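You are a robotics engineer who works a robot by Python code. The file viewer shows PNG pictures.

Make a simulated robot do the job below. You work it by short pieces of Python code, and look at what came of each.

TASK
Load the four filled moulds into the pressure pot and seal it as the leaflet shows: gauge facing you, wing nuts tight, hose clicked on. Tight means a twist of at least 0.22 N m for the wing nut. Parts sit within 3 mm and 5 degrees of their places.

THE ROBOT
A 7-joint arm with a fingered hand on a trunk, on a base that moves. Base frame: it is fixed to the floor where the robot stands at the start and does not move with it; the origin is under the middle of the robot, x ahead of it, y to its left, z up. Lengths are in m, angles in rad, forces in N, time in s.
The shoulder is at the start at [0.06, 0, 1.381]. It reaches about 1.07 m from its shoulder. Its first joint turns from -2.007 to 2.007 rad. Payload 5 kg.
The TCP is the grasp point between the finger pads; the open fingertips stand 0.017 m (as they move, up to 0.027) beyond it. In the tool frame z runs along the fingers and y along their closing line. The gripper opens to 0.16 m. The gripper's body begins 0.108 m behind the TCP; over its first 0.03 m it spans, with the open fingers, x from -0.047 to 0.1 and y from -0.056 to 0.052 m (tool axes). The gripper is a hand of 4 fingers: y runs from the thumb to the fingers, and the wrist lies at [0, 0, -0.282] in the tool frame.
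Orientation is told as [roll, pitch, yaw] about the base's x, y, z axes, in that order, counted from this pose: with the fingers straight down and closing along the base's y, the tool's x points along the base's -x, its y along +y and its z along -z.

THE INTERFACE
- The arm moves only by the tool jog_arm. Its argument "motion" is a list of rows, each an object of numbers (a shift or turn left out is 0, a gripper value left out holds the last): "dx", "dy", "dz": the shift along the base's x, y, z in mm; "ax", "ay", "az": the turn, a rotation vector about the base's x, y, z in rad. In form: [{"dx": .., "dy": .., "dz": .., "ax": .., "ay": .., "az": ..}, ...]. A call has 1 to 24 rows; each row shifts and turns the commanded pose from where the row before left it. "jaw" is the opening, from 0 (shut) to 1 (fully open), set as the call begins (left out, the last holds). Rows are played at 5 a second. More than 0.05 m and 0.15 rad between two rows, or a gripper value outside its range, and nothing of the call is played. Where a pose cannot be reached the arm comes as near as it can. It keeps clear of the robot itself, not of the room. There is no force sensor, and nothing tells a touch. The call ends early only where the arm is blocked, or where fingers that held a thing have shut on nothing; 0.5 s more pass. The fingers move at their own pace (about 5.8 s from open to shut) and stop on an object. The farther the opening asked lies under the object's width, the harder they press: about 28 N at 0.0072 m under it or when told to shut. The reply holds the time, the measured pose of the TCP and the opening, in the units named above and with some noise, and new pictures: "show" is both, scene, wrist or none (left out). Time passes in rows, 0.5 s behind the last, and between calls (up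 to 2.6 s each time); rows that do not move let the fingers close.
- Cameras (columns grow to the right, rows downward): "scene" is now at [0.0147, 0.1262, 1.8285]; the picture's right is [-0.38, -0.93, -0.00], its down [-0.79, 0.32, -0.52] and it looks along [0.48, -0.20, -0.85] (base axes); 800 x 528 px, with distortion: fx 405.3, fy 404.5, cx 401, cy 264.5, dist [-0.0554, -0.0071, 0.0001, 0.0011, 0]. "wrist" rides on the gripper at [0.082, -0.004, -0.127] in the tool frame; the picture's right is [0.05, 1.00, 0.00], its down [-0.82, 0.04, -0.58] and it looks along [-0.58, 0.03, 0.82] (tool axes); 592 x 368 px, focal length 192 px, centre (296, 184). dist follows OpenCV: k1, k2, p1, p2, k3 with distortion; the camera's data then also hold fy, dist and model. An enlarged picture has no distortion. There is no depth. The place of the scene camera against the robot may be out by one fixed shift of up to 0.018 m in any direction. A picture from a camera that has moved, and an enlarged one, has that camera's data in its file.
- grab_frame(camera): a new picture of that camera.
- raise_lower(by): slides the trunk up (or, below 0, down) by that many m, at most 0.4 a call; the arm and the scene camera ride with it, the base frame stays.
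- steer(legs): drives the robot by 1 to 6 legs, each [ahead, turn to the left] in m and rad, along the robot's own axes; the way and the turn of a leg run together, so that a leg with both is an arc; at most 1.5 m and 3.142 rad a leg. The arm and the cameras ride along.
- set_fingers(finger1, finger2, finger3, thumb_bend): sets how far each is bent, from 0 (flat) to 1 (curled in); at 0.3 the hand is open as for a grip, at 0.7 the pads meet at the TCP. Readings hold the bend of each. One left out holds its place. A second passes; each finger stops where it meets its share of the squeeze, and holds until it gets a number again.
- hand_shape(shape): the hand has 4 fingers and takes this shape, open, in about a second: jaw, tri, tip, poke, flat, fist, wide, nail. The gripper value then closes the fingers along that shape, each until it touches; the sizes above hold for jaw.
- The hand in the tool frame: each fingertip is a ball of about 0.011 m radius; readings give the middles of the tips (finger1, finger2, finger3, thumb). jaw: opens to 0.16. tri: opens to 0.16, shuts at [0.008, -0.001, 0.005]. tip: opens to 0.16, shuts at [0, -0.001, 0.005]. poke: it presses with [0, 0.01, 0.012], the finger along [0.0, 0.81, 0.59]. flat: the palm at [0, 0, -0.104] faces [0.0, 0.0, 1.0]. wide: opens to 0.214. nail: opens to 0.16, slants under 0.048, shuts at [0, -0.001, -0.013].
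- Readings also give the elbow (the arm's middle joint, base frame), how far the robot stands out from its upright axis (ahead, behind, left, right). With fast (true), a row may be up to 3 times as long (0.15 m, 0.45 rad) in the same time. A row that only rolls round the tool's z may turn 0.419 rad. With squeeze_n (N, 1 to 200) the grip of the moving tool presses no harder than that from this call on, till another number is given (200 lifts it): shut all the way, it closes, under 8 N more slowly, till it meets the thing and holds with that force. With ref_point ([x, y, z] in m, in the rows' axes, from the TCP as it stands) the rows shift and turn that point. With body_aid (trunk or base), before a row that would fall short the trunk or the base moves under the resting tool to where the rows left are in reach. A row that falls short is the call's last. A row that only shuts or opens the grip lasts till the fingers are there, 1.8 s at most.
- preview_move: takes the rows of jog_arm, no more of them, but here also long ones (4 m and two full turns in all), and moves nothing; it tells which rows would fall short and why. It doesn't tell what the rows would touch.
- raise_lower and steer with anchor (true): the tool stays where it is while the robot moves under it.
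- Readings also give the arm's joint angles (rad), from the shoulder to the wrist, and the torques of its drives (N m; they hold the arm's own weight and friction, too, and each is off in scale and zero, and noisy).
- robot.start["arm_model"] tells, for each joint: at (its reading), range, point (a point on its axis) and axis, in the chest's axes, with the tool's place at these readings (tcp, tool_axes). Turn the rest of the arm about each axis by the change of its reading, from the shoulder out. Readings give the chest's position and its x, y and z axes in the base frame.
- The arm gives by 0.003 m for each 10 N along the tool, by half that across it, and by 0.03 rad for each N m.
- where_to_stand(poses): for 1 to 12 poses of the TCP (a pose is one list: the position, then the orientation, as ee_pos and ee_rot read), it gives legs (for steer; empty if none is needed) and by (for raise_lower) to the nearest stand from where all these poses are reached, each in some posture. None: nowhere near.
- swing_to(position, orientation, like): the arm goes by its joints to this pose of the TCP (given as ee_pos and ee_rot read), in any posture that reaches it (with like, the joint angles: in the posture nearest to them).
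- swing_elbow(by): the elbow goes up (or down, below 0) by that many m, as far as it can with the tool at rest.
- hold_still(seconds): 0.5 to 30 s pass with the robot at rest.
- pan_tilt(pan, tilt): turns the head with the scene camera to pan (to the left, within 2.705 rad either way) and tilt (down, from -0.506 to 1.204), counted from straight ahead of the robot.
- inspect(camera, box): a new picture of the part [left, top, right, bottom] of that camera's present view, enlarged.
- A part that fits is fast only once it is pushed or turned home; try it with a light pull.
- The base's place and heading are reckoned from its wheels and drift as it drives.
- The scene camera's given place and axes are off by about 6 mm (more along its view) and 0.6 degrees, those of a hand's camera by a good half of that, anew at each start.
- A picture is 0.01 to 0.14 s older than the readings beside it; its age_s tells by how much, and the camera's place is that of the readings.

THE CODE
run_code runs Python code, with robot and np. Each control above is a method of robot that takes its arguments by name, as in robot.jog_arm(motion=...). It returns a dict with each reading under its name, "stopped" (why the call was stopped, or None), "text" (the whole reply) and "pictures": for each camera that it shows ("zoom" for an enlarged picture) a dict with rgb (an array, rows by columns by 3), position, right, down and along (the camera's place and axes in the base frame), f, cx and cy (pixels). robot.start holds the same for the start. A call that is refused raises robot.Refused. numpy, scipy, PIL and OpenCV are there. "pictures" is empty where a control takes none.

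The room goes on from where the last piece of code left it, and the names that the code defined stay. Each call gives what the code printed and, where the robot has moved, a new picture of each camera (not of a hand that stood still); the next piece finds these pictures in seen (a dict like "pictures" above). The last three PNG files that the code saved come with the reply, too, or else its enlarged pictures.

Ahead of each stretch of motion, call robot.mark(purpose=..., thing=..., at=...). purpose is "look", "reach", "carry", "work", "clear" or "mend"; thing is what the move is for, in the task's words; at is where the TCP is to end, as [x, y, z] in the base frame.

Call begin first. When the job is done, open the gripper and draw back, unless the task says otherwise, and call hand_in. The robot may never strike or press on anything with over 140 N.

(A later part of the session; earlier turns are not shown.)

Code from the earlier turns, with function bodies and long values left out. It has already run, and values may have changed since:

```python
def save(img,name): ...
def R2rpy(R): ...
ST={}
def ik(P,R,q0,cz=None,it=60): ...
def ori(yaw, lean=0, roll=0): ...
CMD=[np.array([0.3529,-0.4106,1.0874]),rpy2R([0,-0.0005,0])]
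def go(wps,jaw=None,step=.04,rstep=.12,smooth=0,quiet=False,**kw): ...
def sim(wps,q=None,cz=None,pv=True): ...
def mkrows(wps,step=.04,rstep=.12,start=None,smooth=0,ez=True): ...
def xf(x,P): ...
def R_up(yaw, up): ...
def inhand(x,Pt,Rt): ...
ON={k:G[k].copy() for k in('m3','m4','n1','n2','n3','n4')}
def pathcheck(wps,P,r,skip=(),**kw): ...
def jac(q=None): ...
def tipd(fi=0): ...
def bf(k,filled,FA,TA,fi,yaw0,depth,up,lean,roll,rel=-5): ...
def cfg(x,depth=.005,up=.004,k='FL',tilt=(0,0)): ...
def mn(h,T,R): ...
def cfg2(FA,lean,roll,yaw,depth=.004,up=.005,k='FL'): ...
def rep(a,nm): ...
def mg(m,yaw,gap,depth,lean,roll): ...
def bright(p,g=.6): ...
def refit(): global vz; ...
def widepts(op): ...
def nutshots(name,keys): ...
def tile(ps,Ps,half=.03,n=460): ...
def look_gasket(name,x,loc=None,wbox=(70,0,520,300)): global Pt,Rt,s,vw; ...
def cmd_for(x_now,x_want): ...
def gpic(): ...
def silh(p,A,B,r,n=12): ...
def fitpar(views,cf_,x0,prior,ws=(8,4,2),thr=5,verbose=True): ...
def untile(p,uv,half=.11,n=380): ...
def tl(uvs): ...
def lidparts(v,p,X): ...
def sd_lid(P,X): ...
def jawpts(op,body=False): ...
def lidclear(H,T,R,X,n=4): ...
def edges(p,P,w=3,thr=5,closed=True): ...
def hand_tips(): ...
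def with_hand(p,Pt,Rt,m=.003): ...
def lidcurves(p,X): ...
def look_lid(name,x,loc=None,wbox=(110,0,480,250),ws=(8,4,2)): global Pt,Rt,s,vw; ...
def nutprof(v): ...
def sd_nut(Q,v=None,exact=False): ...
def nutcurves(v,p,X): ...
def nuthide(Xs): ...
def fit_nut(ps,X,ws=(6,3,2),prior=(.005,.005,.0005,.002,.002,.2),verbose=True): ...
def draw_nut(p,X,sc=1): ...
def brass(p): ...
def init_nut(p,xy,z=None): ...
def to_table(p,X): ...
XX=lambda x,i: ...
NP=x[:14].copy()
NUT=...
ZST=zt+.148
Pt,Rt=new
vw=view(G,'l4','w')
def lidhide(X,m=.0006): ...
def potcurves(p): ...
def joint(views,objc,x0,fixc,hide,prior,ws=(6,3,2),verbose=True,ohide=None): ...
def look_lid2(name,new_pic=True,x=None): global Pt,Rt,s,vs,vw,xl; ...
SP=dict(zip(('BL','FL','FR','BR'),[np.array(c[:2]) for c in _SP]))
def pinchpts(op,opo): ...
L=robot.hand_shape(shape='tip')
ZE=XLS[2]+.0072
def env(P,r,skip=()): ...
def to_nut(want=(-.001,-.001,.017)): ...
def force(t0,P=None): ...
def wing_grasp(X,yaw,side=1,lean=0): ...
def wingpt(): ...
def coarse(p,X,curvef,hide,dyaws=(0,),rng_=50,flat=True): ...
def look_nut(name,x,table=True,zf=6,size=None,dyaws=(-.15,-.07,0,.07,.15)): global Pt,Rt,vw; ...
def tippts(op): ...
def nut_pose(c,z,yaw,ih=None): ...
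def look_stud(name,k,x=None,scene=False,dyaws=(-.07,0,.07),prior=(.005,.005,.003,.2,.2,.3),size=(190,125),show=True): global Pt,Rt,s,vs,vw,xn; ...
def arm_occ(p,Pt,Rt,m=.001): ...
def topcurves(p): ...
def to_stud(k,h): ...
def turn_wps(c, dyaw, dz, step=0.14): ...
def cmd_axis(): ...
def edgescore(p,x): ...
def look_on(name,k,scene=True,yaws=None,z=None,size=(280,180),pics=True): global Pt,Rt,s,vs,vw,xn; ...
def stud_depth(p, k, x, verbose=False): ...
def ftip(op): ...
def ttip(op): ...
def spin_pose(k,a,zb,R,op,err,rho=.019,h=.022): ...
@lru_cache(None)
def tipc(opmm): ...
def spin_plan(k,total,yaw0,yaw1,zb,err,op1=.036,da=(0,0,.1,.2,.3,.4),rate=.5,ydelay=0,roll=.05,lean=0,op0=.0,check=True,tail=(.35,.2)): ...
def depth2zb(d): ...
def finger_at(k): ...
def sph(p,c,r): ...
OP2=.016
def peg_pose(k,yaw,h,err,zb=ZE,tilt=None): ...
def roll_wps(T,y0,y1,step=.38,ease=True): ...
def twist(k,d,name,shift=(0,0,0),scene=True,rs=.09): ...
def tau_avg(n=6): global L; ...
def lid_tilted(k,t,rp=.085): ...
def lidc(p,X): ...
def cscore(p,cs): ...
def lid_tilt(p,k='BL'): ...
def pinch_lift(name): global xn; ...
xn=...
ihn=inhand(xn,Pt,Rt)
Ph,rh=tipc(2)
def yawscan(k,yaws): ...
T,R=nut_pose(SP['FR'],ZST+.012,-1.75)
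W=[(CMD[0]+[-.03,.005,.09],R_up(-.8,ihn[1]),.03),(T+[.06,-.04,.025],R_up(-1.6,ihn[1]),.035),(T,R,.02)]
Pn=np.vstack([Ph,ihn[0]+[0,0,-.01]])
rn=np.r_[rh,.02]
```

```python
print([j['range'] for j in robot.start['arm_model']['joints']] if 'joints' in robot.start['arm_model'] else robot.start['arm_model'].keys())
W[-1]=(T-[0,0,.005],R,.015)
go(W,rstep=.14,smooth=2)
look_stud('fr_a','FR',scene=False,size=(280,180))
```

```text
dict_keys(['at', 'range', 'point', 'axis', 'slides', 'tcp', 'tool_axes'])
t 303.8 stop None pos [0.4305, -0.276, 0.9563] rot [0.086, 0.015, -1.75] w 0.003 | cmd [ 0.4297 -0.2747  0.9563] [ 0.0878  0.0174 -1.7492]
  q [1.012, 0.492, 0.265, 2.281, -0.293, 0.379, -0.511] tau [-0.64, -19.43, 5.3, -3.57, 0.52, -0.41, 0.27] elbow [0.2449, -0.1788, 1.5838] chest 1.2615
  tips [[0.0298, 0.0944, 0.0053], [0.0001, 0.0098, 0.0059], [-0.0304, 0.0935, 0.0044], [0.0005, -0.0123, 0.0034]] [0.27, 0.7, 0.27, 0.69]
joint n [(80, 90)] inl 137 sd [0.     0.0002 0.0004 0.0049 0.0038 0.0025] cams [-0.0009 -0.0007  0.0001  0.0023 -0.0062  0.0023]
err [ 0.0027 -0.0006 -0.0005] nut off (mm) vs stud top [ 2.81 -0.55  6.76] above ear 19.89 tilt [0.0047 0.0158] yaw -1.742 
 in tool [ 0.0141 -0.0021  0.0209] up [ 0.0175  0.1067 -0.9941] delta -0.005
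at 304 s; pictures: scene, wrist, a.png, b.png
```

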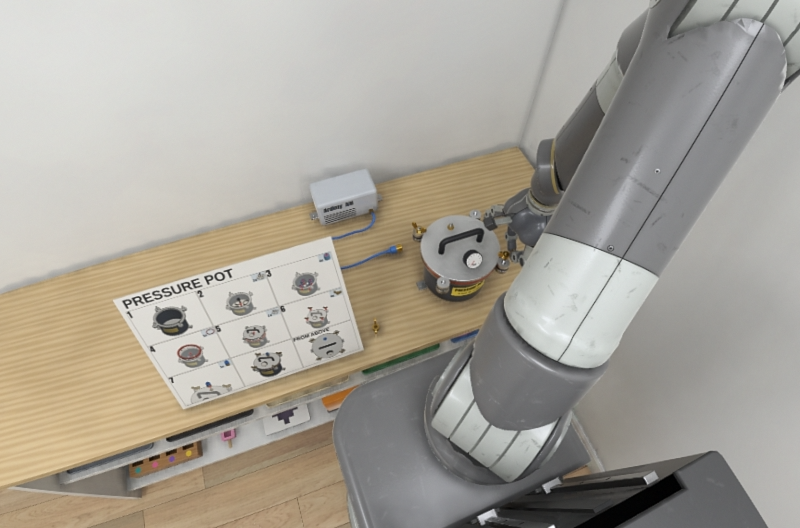

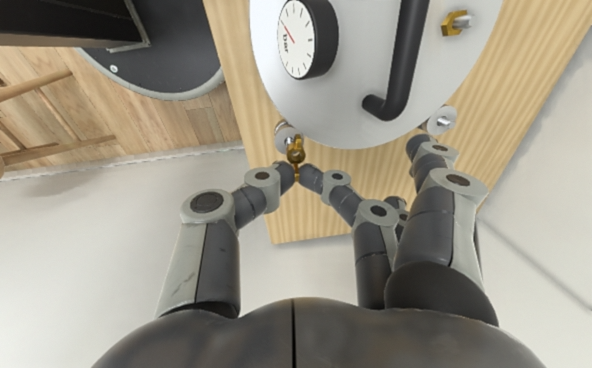

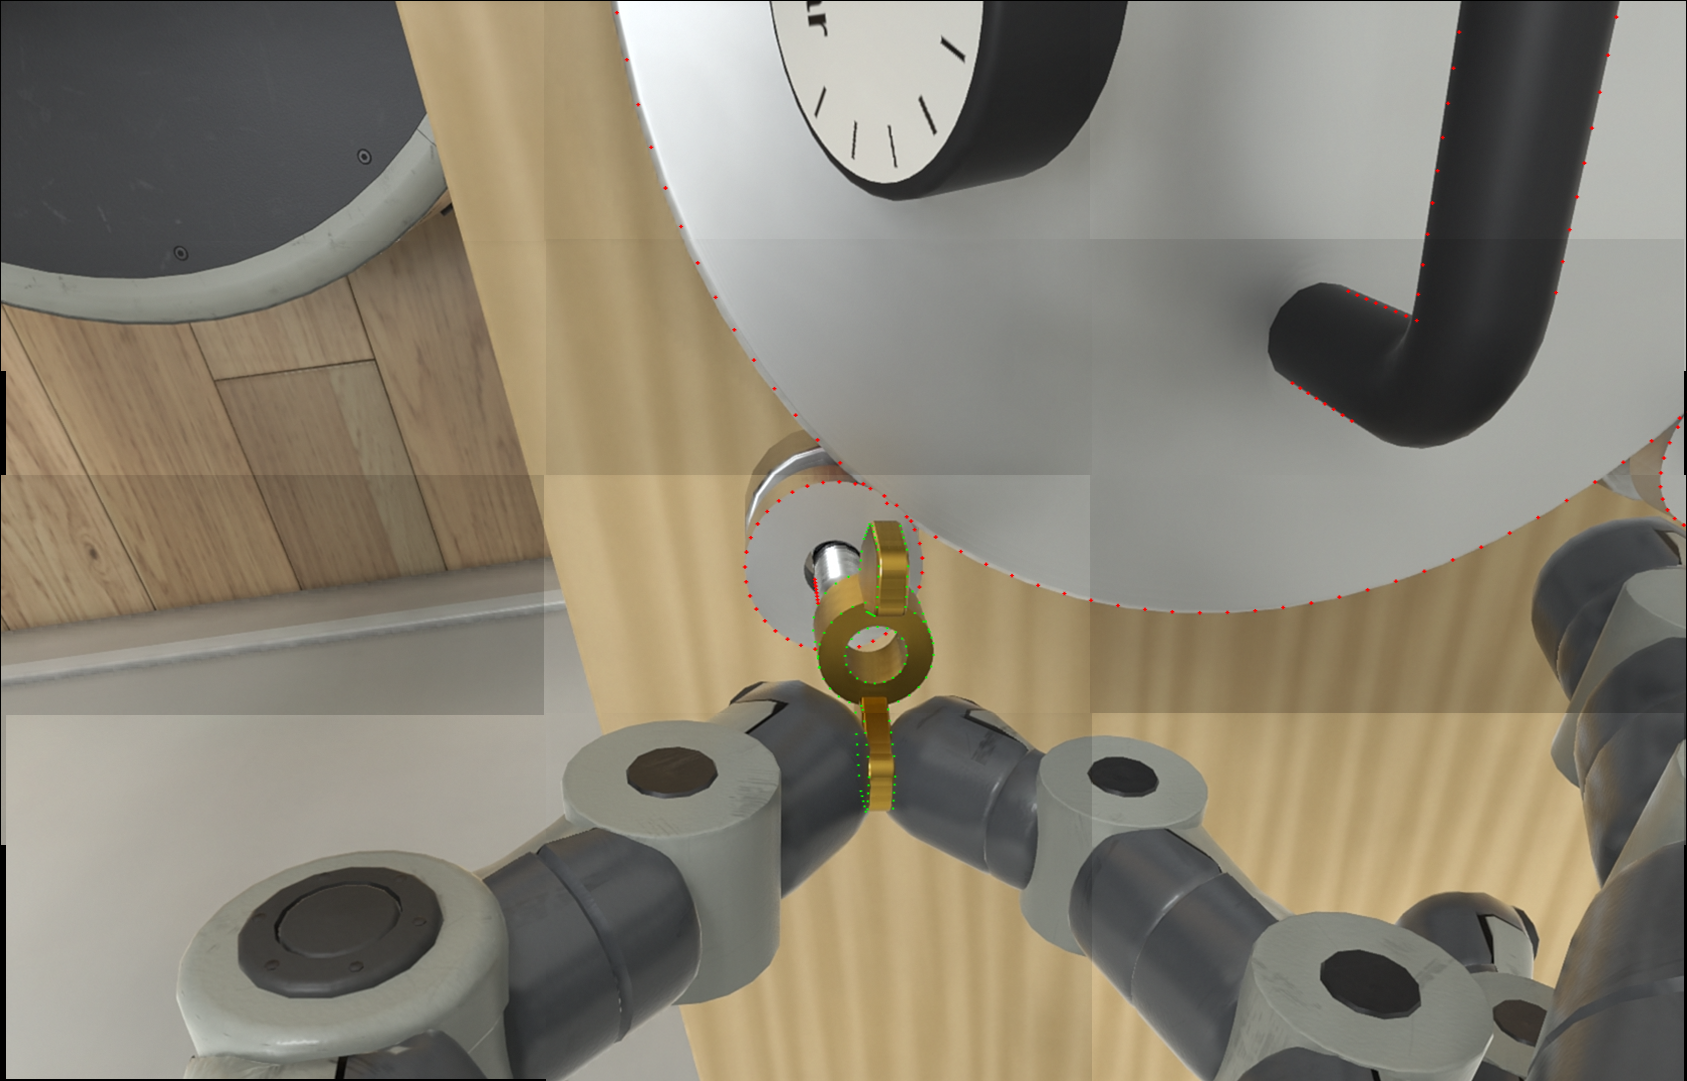

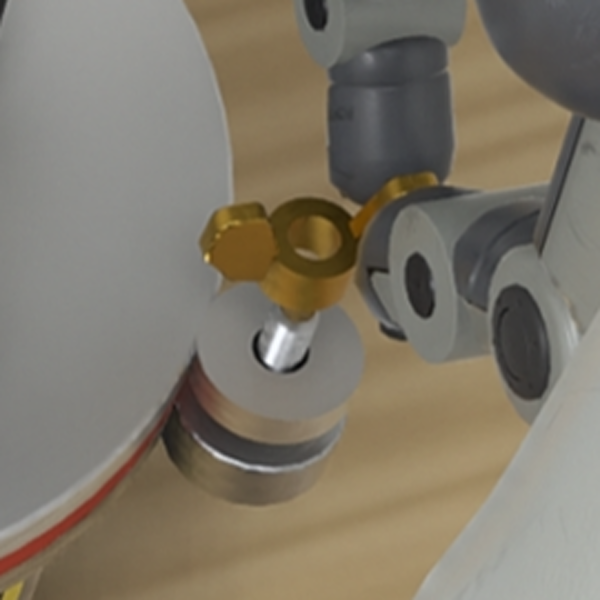

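```python
print(robot.start['arm_model']['range'])
T=to_stud('FR',.002);go([(T,None,.002)])
look_stud('fr_b','FR',scene=True,size=(280,180))
```

```text
[[-1.95477, 1.95477], [-0.31416, 2.70526], [-2.56563, 2.56563], [0.03491, 2.56563], [-2.86234, 2.86234], [-2.86234, 2.86234], [-3.00197, 3.00197]]
t 304.7 stop None pos [0.4266, -0.2754, 0.9512] rot [0.085, 0.016, -1.749] w 0.003 | cmd [ 0.4268 -0.2742  0.9515] [ 0.0878  0.0174 -1.7492]
  q [1.012, 0.503, 0.258, 2.288, -0.293, 0.36, -0.508] tau [0.22, -19.54, 4.61, -4.06, 0.51, -0.37, 0.26] elbow [0.2436, -0.1796, 1.5838] chest 1.2615
  tips [[0.0298, 0.0944, 0.0053], [0.0001, 0.0098, 0.0059], [-0.0304, 0.0935, 0.0044], [0.0005, -0.0123, 0.0034]] [0.27, 0.7, 0.27, 0.69]
joint n [(90, 89), (82, 203)] inl 328 sd [0.0001 0.0001 0.0002 0.0047 0.0041 0.0025] cams [ 0.0013 -0.0005 -0.0012  0.0048 -0.0066 -0.0012  0.0006  0.0001 -0.0006  0.0001 -0.     -0.001 ]
err [ 0.0018 -0.0006 -0.0022] nut off (mm) vs stud top [-0.98 -0.11 -0.05] above ear 13.08 tilt [0.0056 0.0194] yaw -1.747 
 in tool [ 0.0139 -0.0022  0.0213] up [ 0.0192  0.1071 -0.9941] delta -0.005
at 305 s; pictures: scene, wrist, a.png, b.png
```

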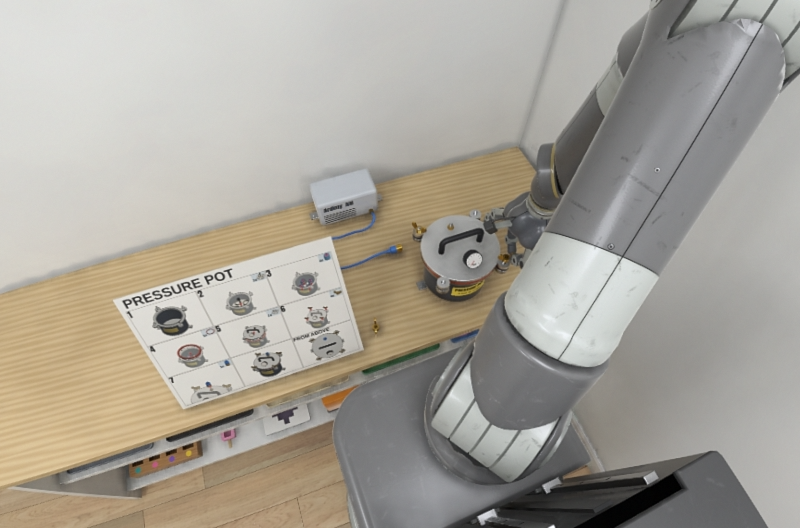

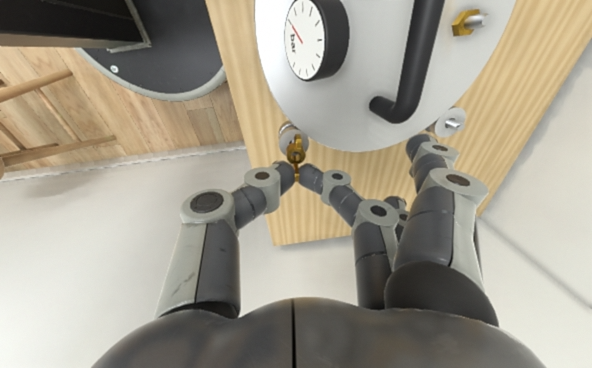

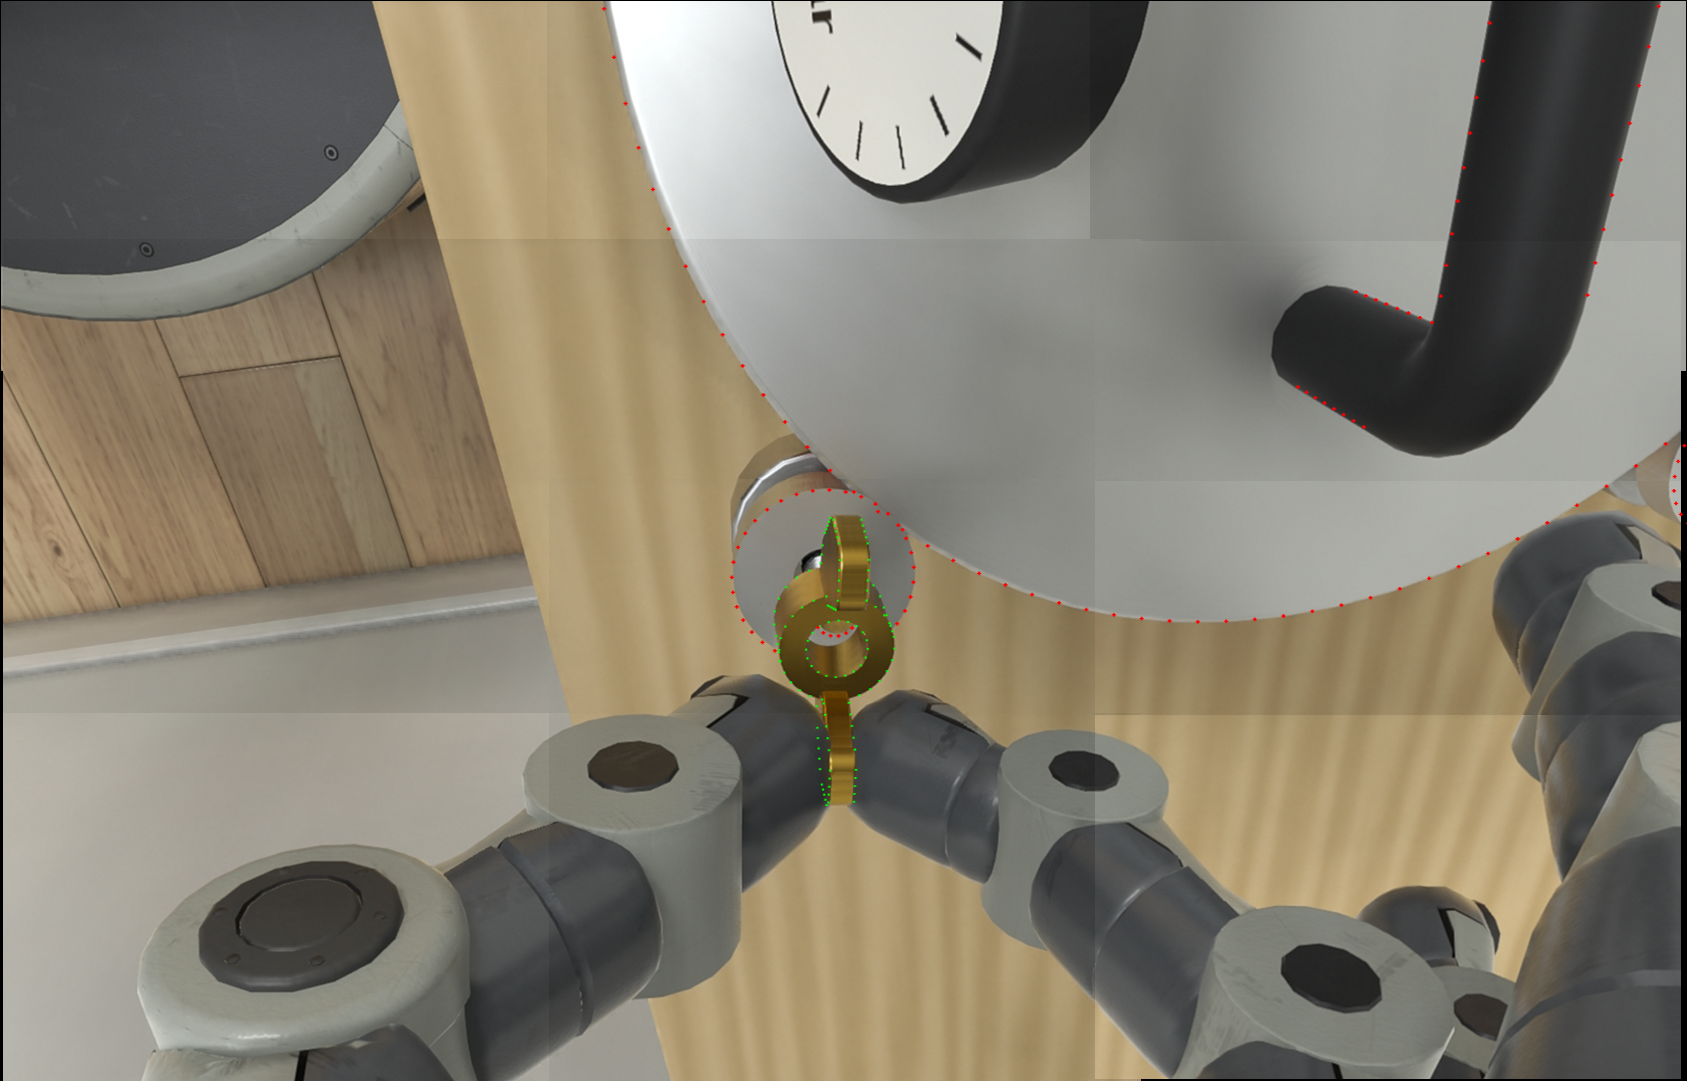

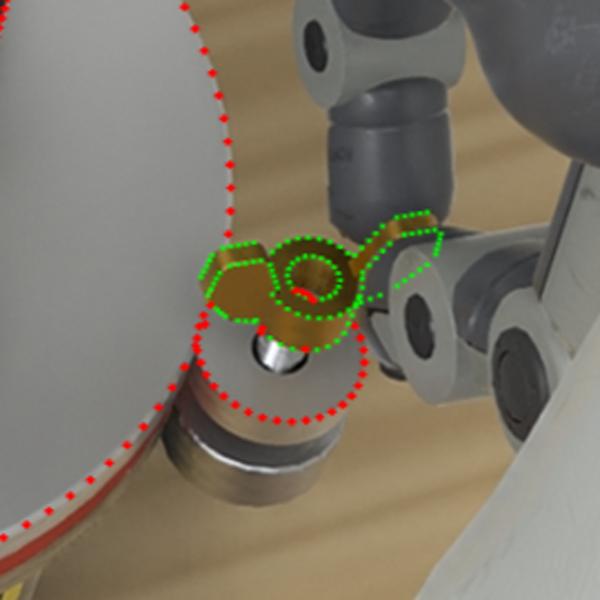

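```python
tau0=np.array(L['joint torques']);T=CMD[0]+[.0008,.0001,-.008]
go([(T+[0,0,.007],None,.002),(T,None,.0018)]);print(force(tau0))
look_stud('fr_c','FR',scene=True,size=(280,180),show=False);stud_depth(vw,'FR',xn,True)
```

```text
t 306.1 stop None pos [0.428, -0.2749, 0.9433] rot [0.086, 0.016, -1.75] w 0.003 | cmd [ 0.4276 -0.2741  0.9435] [ 0.0878  0.0174 -1.7492]
  q [1.002, 0.524, 0.248, 2.283, -0.297, 0.34, -0.496] tau [0.31, -19.5, 5.03, -4.08, 0.41, -0.38, 0.2] elbow [0.252, -0.1834, 1.5793] chest 1.2615
  tips [[0.0298, 0.0944, 0.0053], [0.0001, 0.0098, 0.0059], [-0.0304, 0.0935, 0.0044], [0.0005, -0.0123, 0.0034]] [0.27, 0.7, 0.27, 0.69]
[-0.1 -0.   0. ]
err [ 0.002  -0.001  -0.0008] nut off (mm) vs stud top [-0.19 -0.5  -7.02] above ear 6.10 tilt [0.0115 0.0294] yaw -1.744 
 in tool [ 0.0138 -0.0023  0.0216] up [ 0.0141  0.1156 -0.9932] delta -0.006
[0.07 0.14 4.42 3.   4.26 7.83] [np.int64(28), np.int64(41), np.int64(39)] 0.07
at 306 s; pictures: scene, wrist, a.png, b.png
```

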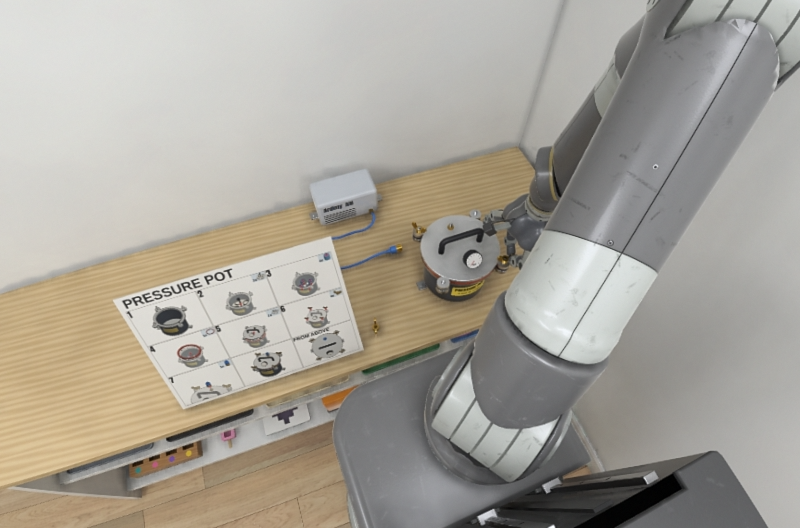

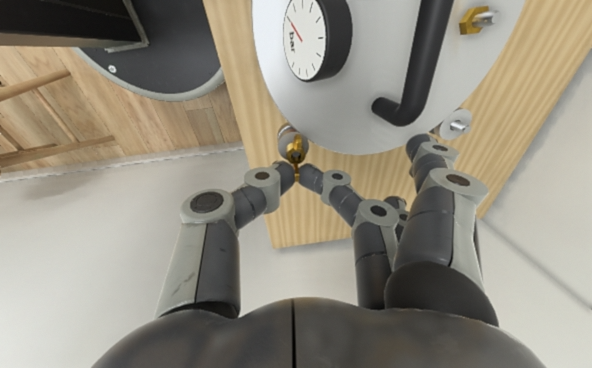

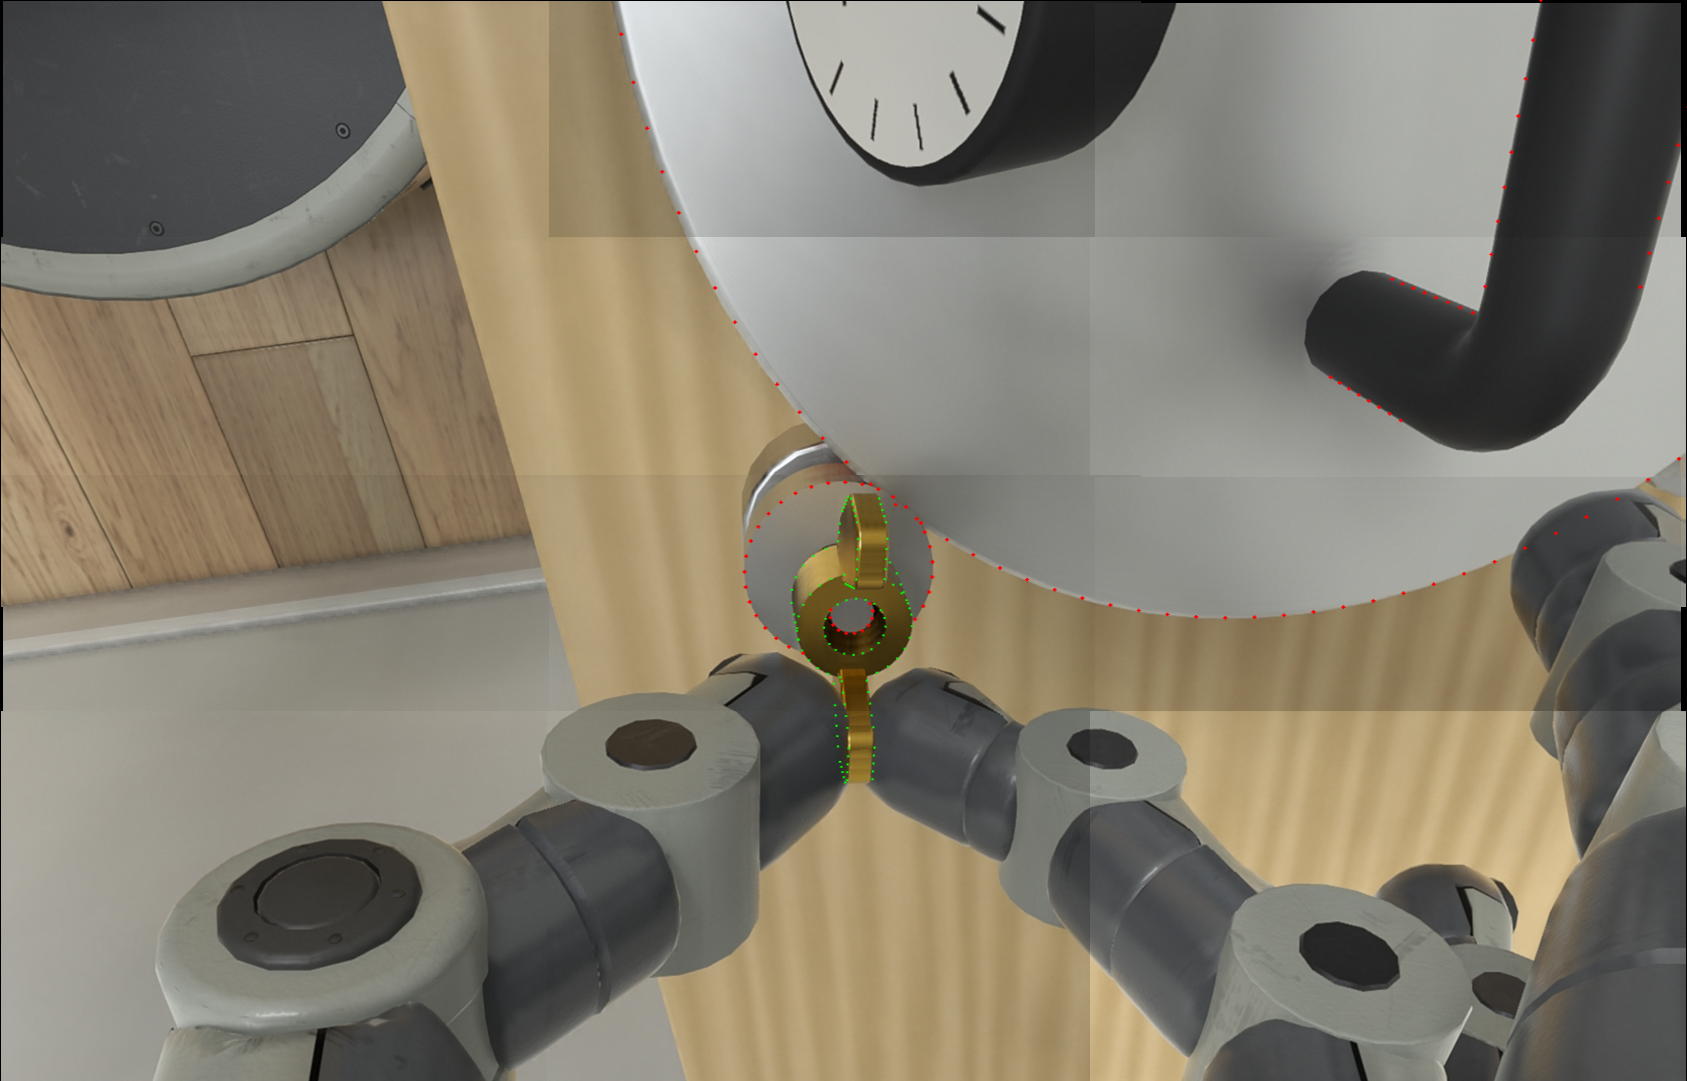

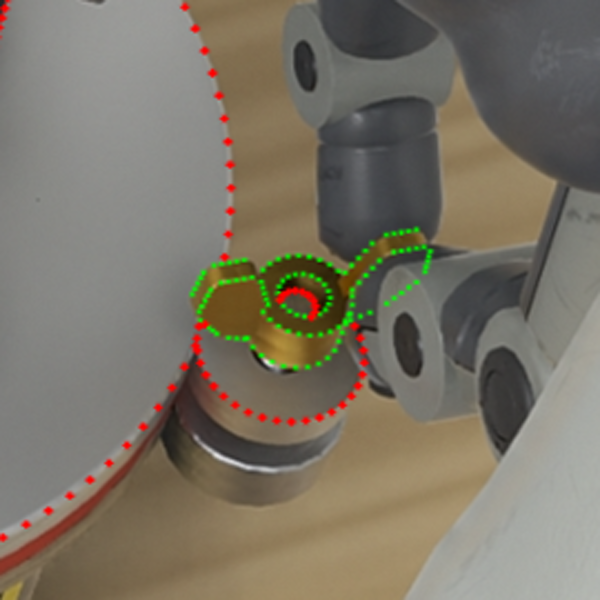

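```python
def start_nut(k,dz,dyaw,sh=(0,0)):
    d=np.r_[sh,-dz];W=[(CMD[0]+d,None,.0012)]+[(P+d,R) for P,R in turn_wps(cmd_axis(),dyaw,dyaw*.0003)]
    robot.mark(purpose='work',thing='wing nut',at=W[-1][0].tolist());go(W,step=1,rstep=.145)
start_nut('FR',.0028,-1.0,(0,.0002))
look_on('fr_d','FR',z=ZE+.005);stud_depth(vw,'FR',np.r_[xn[:2],ZE+.005,xn[3:]],True)
```

```text
t 308.6 stop None pos [0.4157, -0.2666, 0.9413] rot [0.089, 0.024, -2.755] w 0.003 | cmd [ 0.4167 -0.2656  0.9404] [ 0.0878  0.0174 -2.7492]
  q [0.618, 0.489, -0.106, 2.349, 0.075, 0.25, 0.278] tau [-1.38, -18.68, 3.41, -2.63, 0.68, -0.05, 0.23] elbow [0.2953, -0.1282, 1.5846] chest 1.2615
  tips [[0.0298, 0.0944, 0.0053], [0.0004, 0.0112, 0.0059], [-0.0304, 0.0935, 0.0044], [0.0005, -0.0123, 0.0034]] [0.27, 0.7, 0.27, 0.69]
err [ 0.0021 -0.0002  0.0006] nut off [ 0.26 -0.  ] above ear 4.83 tilt [-0.0015 -0.015 ] yaw -2.688 | in tool [ 0.0135 -0.0021  0.0215] hand-nut -0.053 cmd-hand -0.007
[0.21 0.07 1.85 3.03 4.24 7.94] [np.int64(40), np.int64(46), np.int64(30)] 0.04
at 309 s; pictures: scene, wrist, a.png
```

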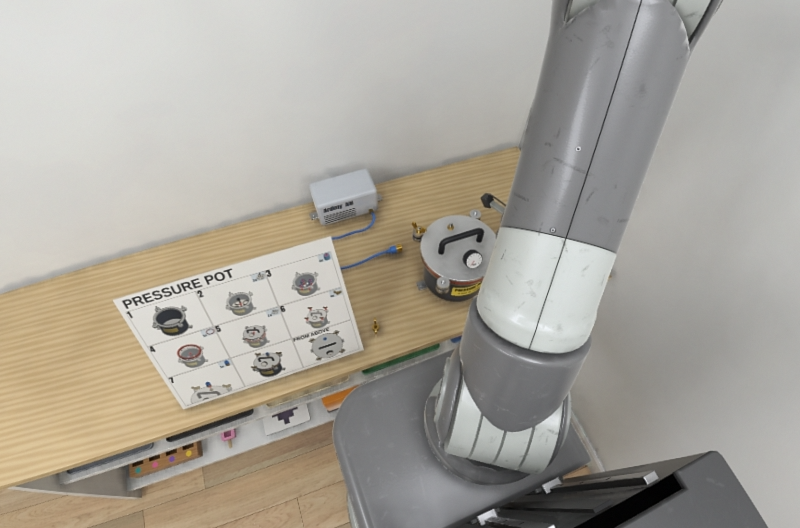

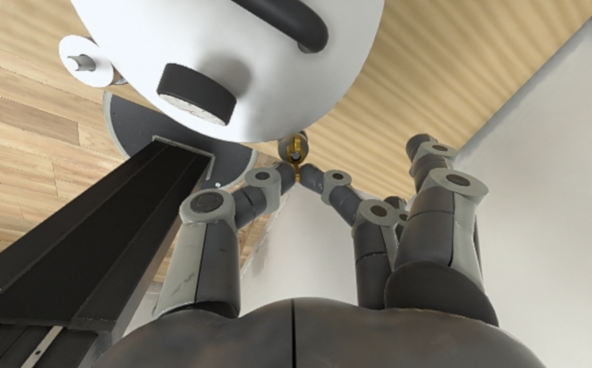

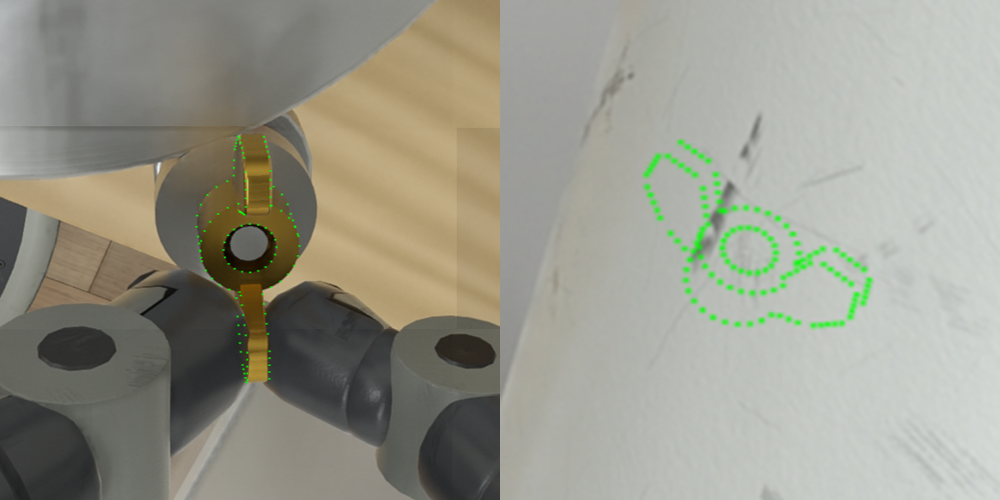

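```python
zb=depth2zb(.00185);err=np.array([.002,-.0004,0.])
for y1 in(-2.35,-2.4,-2.45,-2.5): print(y1,end=' ');W=spin_plan('FR',4*np.pi,-2.749,y1,zb,err,da=(0,)*6+(.2,.35),op0=.002)
q=L['joint angles'];Q=[]
for P,R in W: q,e=ik(P,R,q,None);Q.append(q)
print(np.min(Q,0),np.max(Q,0))
```

```text
-2.35 33 [(9, 'earFR', 0), (13, 'handle', 12), (14, 'pot', 24), (19, 'gauge', 14), (47, 'earBR', 14)] thumb-nut [6, 11, 17, 22, 28, 33, 34, 37, 43, 48, 53, 57, 51, 43, 25, 13, 15, 26, 34, 35, 39, 45, 50, 55, 55, 48, 36, 19, 12, 21, 29, 34]
-2.4 33 [(9, 'earFR', 0), (13, 'pot', 26), (16, 'gauge', 14), (16, 'handle', 24), (49, 'earBR', 14)] thumb-nut [6, 12, 17, 22, 28, 33, 34, 36, 42, 48, 53, 57, 52, 44, 27, 14, 14, 25, 33, 34, 38, 44, 50, 55, 56, 49, 37, 21, 12, 19, 28, 34]
-2.45 33 [(9, 'earFR', 0), (12, 'pot', 26), (13, 'gauge', 14), (20, 'handle', 12), (51, 'earBR', 14)] thumb-nut [6, 12, 17, 22, 28, 33, 34, 36, 42, 47, 52, 56, 52, 45, 29, 15, 13, 25, 32, 34, 38, 44, 49, 54, 56, 50, 39, 22, 12, 18, 27, 33]
-2.5 33 [(9, 'earFR', 0), (11, 'gauge', 14), (11, 'pot', 26), (23, 'handle', 12), (53, 'earBR', 26)] thumb-nut [5, 11, 17, 23, 28, 34, 34, 36, 41, 46, 52, 56, 53, 45, 30, 16, 12, 24, 31, 34, 37, 43, 49, 54, 57, 50, 41, 24, 13, 16, 27, 32]
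[ 0.556   0.4371 -0.0973  2.3229 -0.0392  0.2572  0.0912] [ 0.6799  0.4933 -0.046   2.4314  0.0488  0.3311  0.2439]
at 309 s; pictures: none, as the robot has not moved
```

```python
def open_spin(k,total,y0,y1,zb,err):
    W=spin_plan(k,total,y0,y1,zb,err,da=(0,)*6+(.2,.35),op0=.002,check=False)
    robot.mark(purpose='work',thing='wing nut',at=W[-1][0].tolist())
    go(W[:6],jaw=.036/.16,step=1,rstep=.149,squeeze_n=200)
    assert L['gripper_width']>.031
    go(W[6:],step=1,rstep=.149)
def look_spin(name,k,zb_exp,scene=False):
    global zb
    look_on(name,k,scene=scene,z=zb_exp);print('expected depth %.2f'%((zb_exp+.0099-ZST)*1000));zb=depth2zb(stud_depth(vw,k,np.r_[xn[:2],zb_exp,xn[3:]],True));finger_at(k)
open_spin('FR',4*np.pi,-2.749,-2.4,zb,err);look_spin('fr_e','FR',zb-.0025)
```

```text
t 310.2 stop None pos [0.403, -0.2564, 0.9478] rot [0.05, -0.001, -2.403] w 0.0366 | cmd [ 0.402  -0.2557  0.9468] [ 0.05  0.   -2.4 ]
  q [0.742, 0.459, 0.009, 2.367, -0.12, 0.309, 0.059] tau [0.37, -17.23, 2.39, -4.1, 0.51, -0.24, 0.23] elbow [0.2736, -0.1393, 1.5912] chest 1.2609
  tips [[0.0306, 0.1241, -0.0146], [0.0003, 0.0291, 0.0059], [-0.0305, 0.1233, -0.0133], [-0.0006, -0.031, 0.0037]] [0.02, 0.61, 0.02, 0.61]
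t 316.5 stop None pos [0.4022, -0.2583, 0.9448] rot [0.052, 0.0, -2.401] w 0.0373 | cmd [ 0.4018 -0.2556  0.9443] [ 0.05  0.   -2.4 ]
  q [0.737, 0.468, 0.0, 2.365, -0.096, 0.298, 0.038] tau [-0.31, -17.6, 1.8, -2.36, 0.36, 0.08, 0.3] elbow [0.2729, -0.1391, 1.5893] chest 1.2609
  tips [[0.0299, 0.1226, -0.013], [0.0, 0.0305, 0.0078], [-0.0297, 0.1219, -0.0116], [-0.0006, -0.031, 0.0037]] [0.02, 0.6, 0.03, 0.61]
err [ 0.0031 -0.0015 -0.0006] nut off [0.28 0.14] above ear 2.95 tilt [ 0.01   -0.0122] yaw -2.612 | in tool [0.0176 0.0194 0.0268] hand-nut 0.218 cmd-hand -0.006
expected depth -0.65
[ 0.21  0.12 -0.08  2.99  4.27  7.93] [np.int64(40), np.int64(39), np.int64(50)] 0.04
finger a -1.87 rho 0.0202 h 0.0193
at 317 s; pictures: scene, wrist, a.png
```

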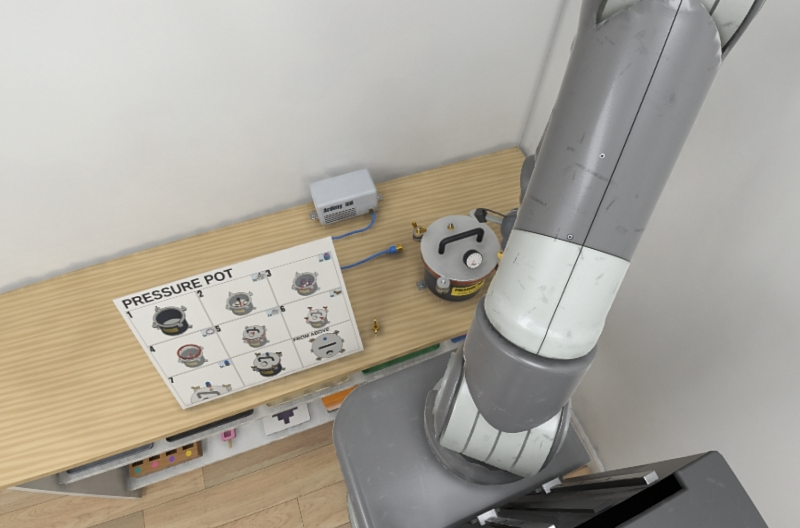

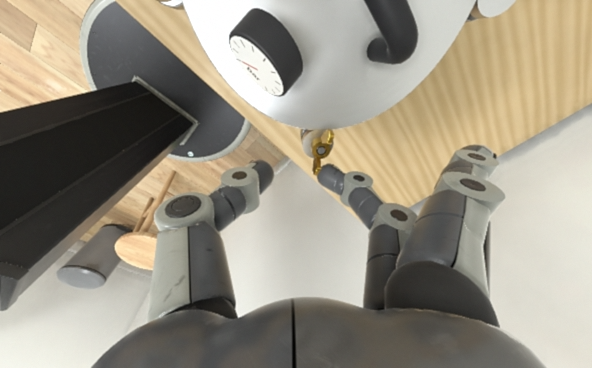

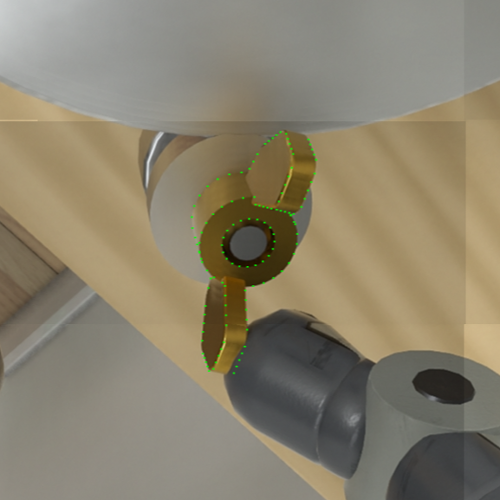

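```python
def spin(k,total,yaw,zb,err):
    W=spin_plan(k,total,yaw,yaw,zb,err,op0=.036,da=(.2,.35),check=False)
    robot.mark(purpose='work',thing='wing nut',at=W[-1][0].tolist());go(W,step=1,rstep=.149)
err=np.array([.002,-.0006,0.]);spin('FR',14.6,-2.4,zb,err);look_spin('fr_f','FR',zb-14.6*.000199)
```

```text
t 324.7 stop None pos [0.3978, -0.2225, 0.944] rot [0.049, -0.004, -2.404] w 0.0348 | cmd [ 0.3985 -0.2233  0.942 ] [ 0.05  0.   -2.4 ]
  q [0.644, 0.442, -0.028, 2.435, -0.052, 0.248, 0.093] tau [-0.64, -16.69, 4.07, -3.44, 0.48, -0.77, 0.15] elbow [0.2814, -0.1201, 1.5917] chest 1.2609
  tips [[0.0296, 0.1235, -0.0128], [0.0001, 0.0256, 0.0049], [-0.0297, 0.1219, -0.0116], [-0.0006, -0.031, 0.0037]] [0.02, 0.63, 0.03, 0.61]
err [0.0008 0.     0.002 ] nut off [-0.08 -0.35] above ear 0.50 tilt [ 0.022  -0.0078] yaw -1.446 | in tool [-0.0012  0.0483  0.0306] hand-nut -0.958 cmd-hand 0.004
expected depth -2.98
[ 0.5   0.96 -2.03  2.34  4.31  7.72] [np.int64(12), np.int64(2), np.int64(5)] 0.18
finger a 2.27 rho 0.0237 h 0.0239
at 325 s; pictures: scene, wrist, a.png
```

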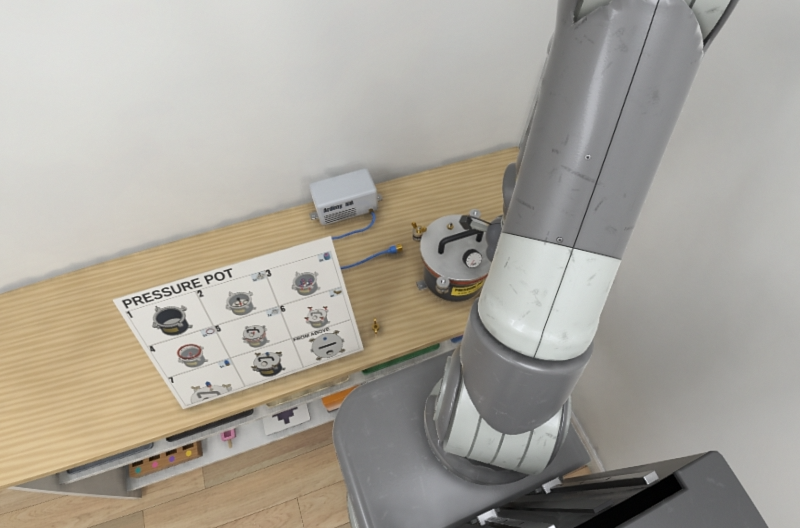

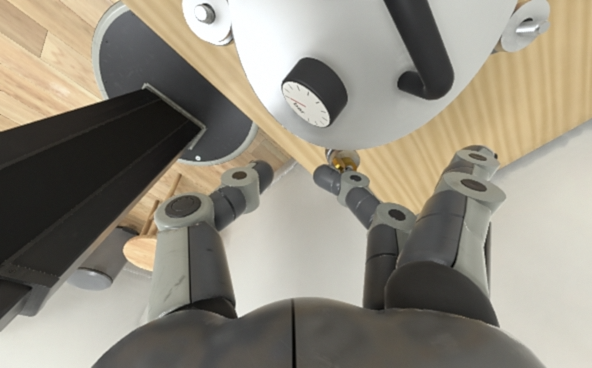

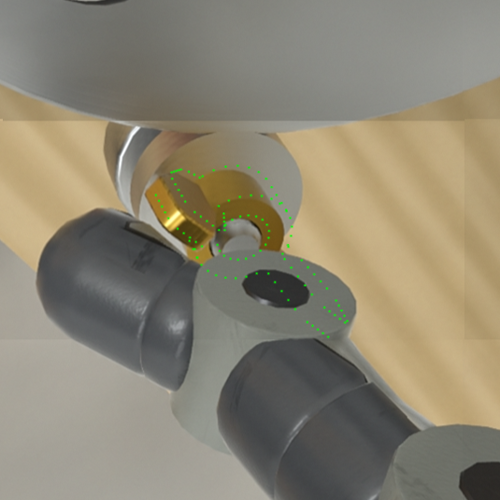

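```python
def to_peg(k,y0,y1,err,name,scene=False):
    T,_=peg_pose(k,0,.036,err);s_=np.clip(y1-y0,-.4,.4);P1=np.r_[CMD[0][:2]*.9+T[:2]*.1,T[2]-.002]
    W=[(P1,ori(y0+s_*.3,0,.04),.008),(T,ori(y0+s_),.014)]
    rows,Ps,Rs=mkrows(W,1,.145);W=list(zip(Ps[1:],Rs[1:]))+(roll_wps(T,y0+s_,y1) if abs(y1-y0-s_)>.01 else [])
    robot.mark(purpose='reach',thing='wing nut',at=(T-[0,0,.0185]).tolist());go(W,jaw=OP2/.16,step=1,rstep=.41)
    look_on(name,k,scene=scene,z=ZE);stud_depth(vw,k,np.r_[xn[:2],ZE,xn[3:]],True)
to_peg('FR',-2.4,-2.0,np.array([.002,-.0006,-.0003]),'fr_g',True)
```

```text
t 326.4 stop None pos [0.4296, -0.2615, 0.9584] rot [0.0, 0.002, -2.0] w 0.016 | cmd [ 0.4299 -0.2604  0.9575] [ 0.  0. -2.]
  q [0.789, 0.483, 0.094, 2.255, -0.225, 0.473, -0.3] tau [-0.87, -20.5, 3.24, -3.91, 0.57, -0.37, 0.25] elbow [0.2714, -0.1511, 1.5867] chest 1.2609
  tips [[0.0302, 0.1248, -0.0152], [0.0, 0.018, 0.0059], [-0.0302, 0.1233, -0.0132], [-0.0006, -0.0196, 0.004]] [0.01, 0.66, 0.02, 0.66]
err [ 0.0013 -0.0008  0.0013] nut off [-1.37  0.05] above ear 1.14 tilt [0.0014 0.0157] yaw -1.445 | in tool [ 0.0002 -0.0011  0.0425] hand-nut -0.552 cmd-hand -0.003
[-1.04 -0.34 -3.47  3.03  3.91  7.9 ] [np.int64(19), np.int64(20), np.int64(7)] 0.14
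at 326 s; pictures: scene, wrist, a.png
```

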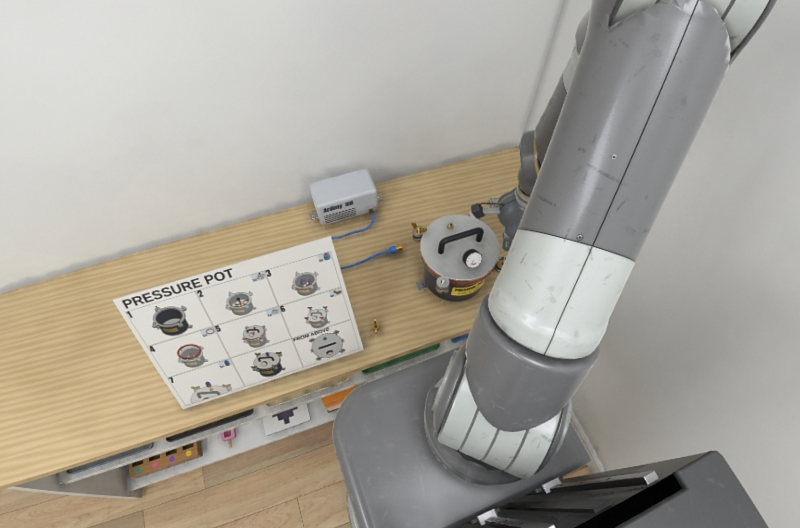

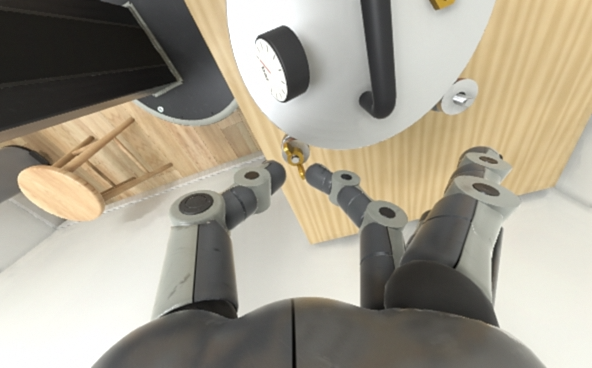

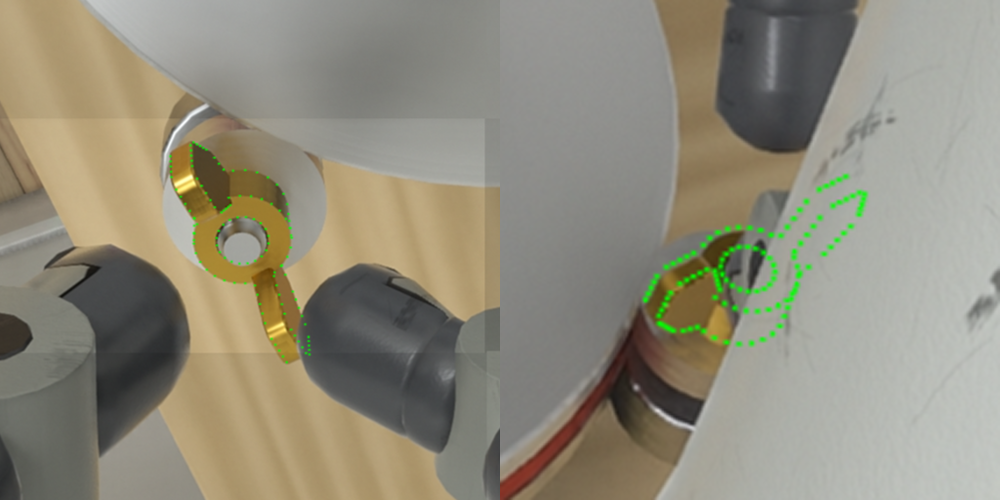

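```python
def depth(k,d0,p=None,x=None):
    p=vw if p is None else p;x=xn if x is None else x
    p=dict(p,position=p['position']+np.r_[SP[k],ZST+d0/1000]-xf(x,[0,0,NP[1]]));return stud_depth(p,k,np.r_[SP[k],depth2zb(d0/1000),x[3:]],True)*1000
depth('FR',-2.9)
def peg_down(k,dyaw,h=.0185,rs=.25):
    v=Rt.T@(xn[:3]-Pt);T=CMD[0]+Rt@(v-[0,0,.006+h]);y0=R2rpy(CMD[1])[2]
    robot.mark(purpose='work',thing='wing nut',at=T.tolist())
    go([(T,ori(y0-.05),.007)]+roll_wps(T,y0-.05,y0-dyaw,step=rs),step=1,rstep=.41)
def look_tw(name,k,d0=-3.3):
    look_on(name,k,scene=False,z=ZE,yaws=R2rpy(CMD[1])[2]+np.arange(.6,1.6,.03));depth(k,d0);print('TWIST',round(L['joint torques'][6]-.245,2))
peg_down('FR',1.0);look_tw('fr_h','FR',-3.0)
save(ST['fr_h']['w']['rgb'],'b.png')
```

```text
[-0.13 -0.04 -3.03  3.    4.14  7.97] [np.int64(39), np.int64(39), np.int64(49)] 0.04
t 328.5 stop None pos [0.4288, -0.2603, 0.9404] rot [-0.002, 0.003, -2.998] w 0.0178 | cmd [ 0.4291 -0.2597  0.9395] [ 0.  0. -3.]
  q [0.59, 0.529, -0.124, 2.253, 0.066, 0.428, 0.459] tau [0.45, -20.03, 1.59, -3.66, 0.49, -0.19, 0.3] elbow [0.3072, -0.1317, 1.5732] chest 1.2611
  tips [[0.0302, 0.1248, -0.0152], [-0.0002, 0.0191, 0.0057], [-0.0301, 0.1254, -0.0143], [-0.0001, -0.0219, 0.0047]] [0.01, 0.66, 0.01, 0.66]
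err [ 0.002  -0.0023  0.0017] nut off [-0.34 -0.2 ] above ear 1.96 tilt [ 0.0047 -0.0001] yaw -2.061 | in tool [ 0.0008 -0.0012  0.024 ] hand-nut -0.937 cmd-hand -0.001
[ 0.02  0.   -2.99  3.01  4.26  7.97] [np.int64(40), np.int64(38), np.int64(51)] 0.04
TWIST 0.05
at 328 s; pictures: scene, wrist, a.png, b.png
```

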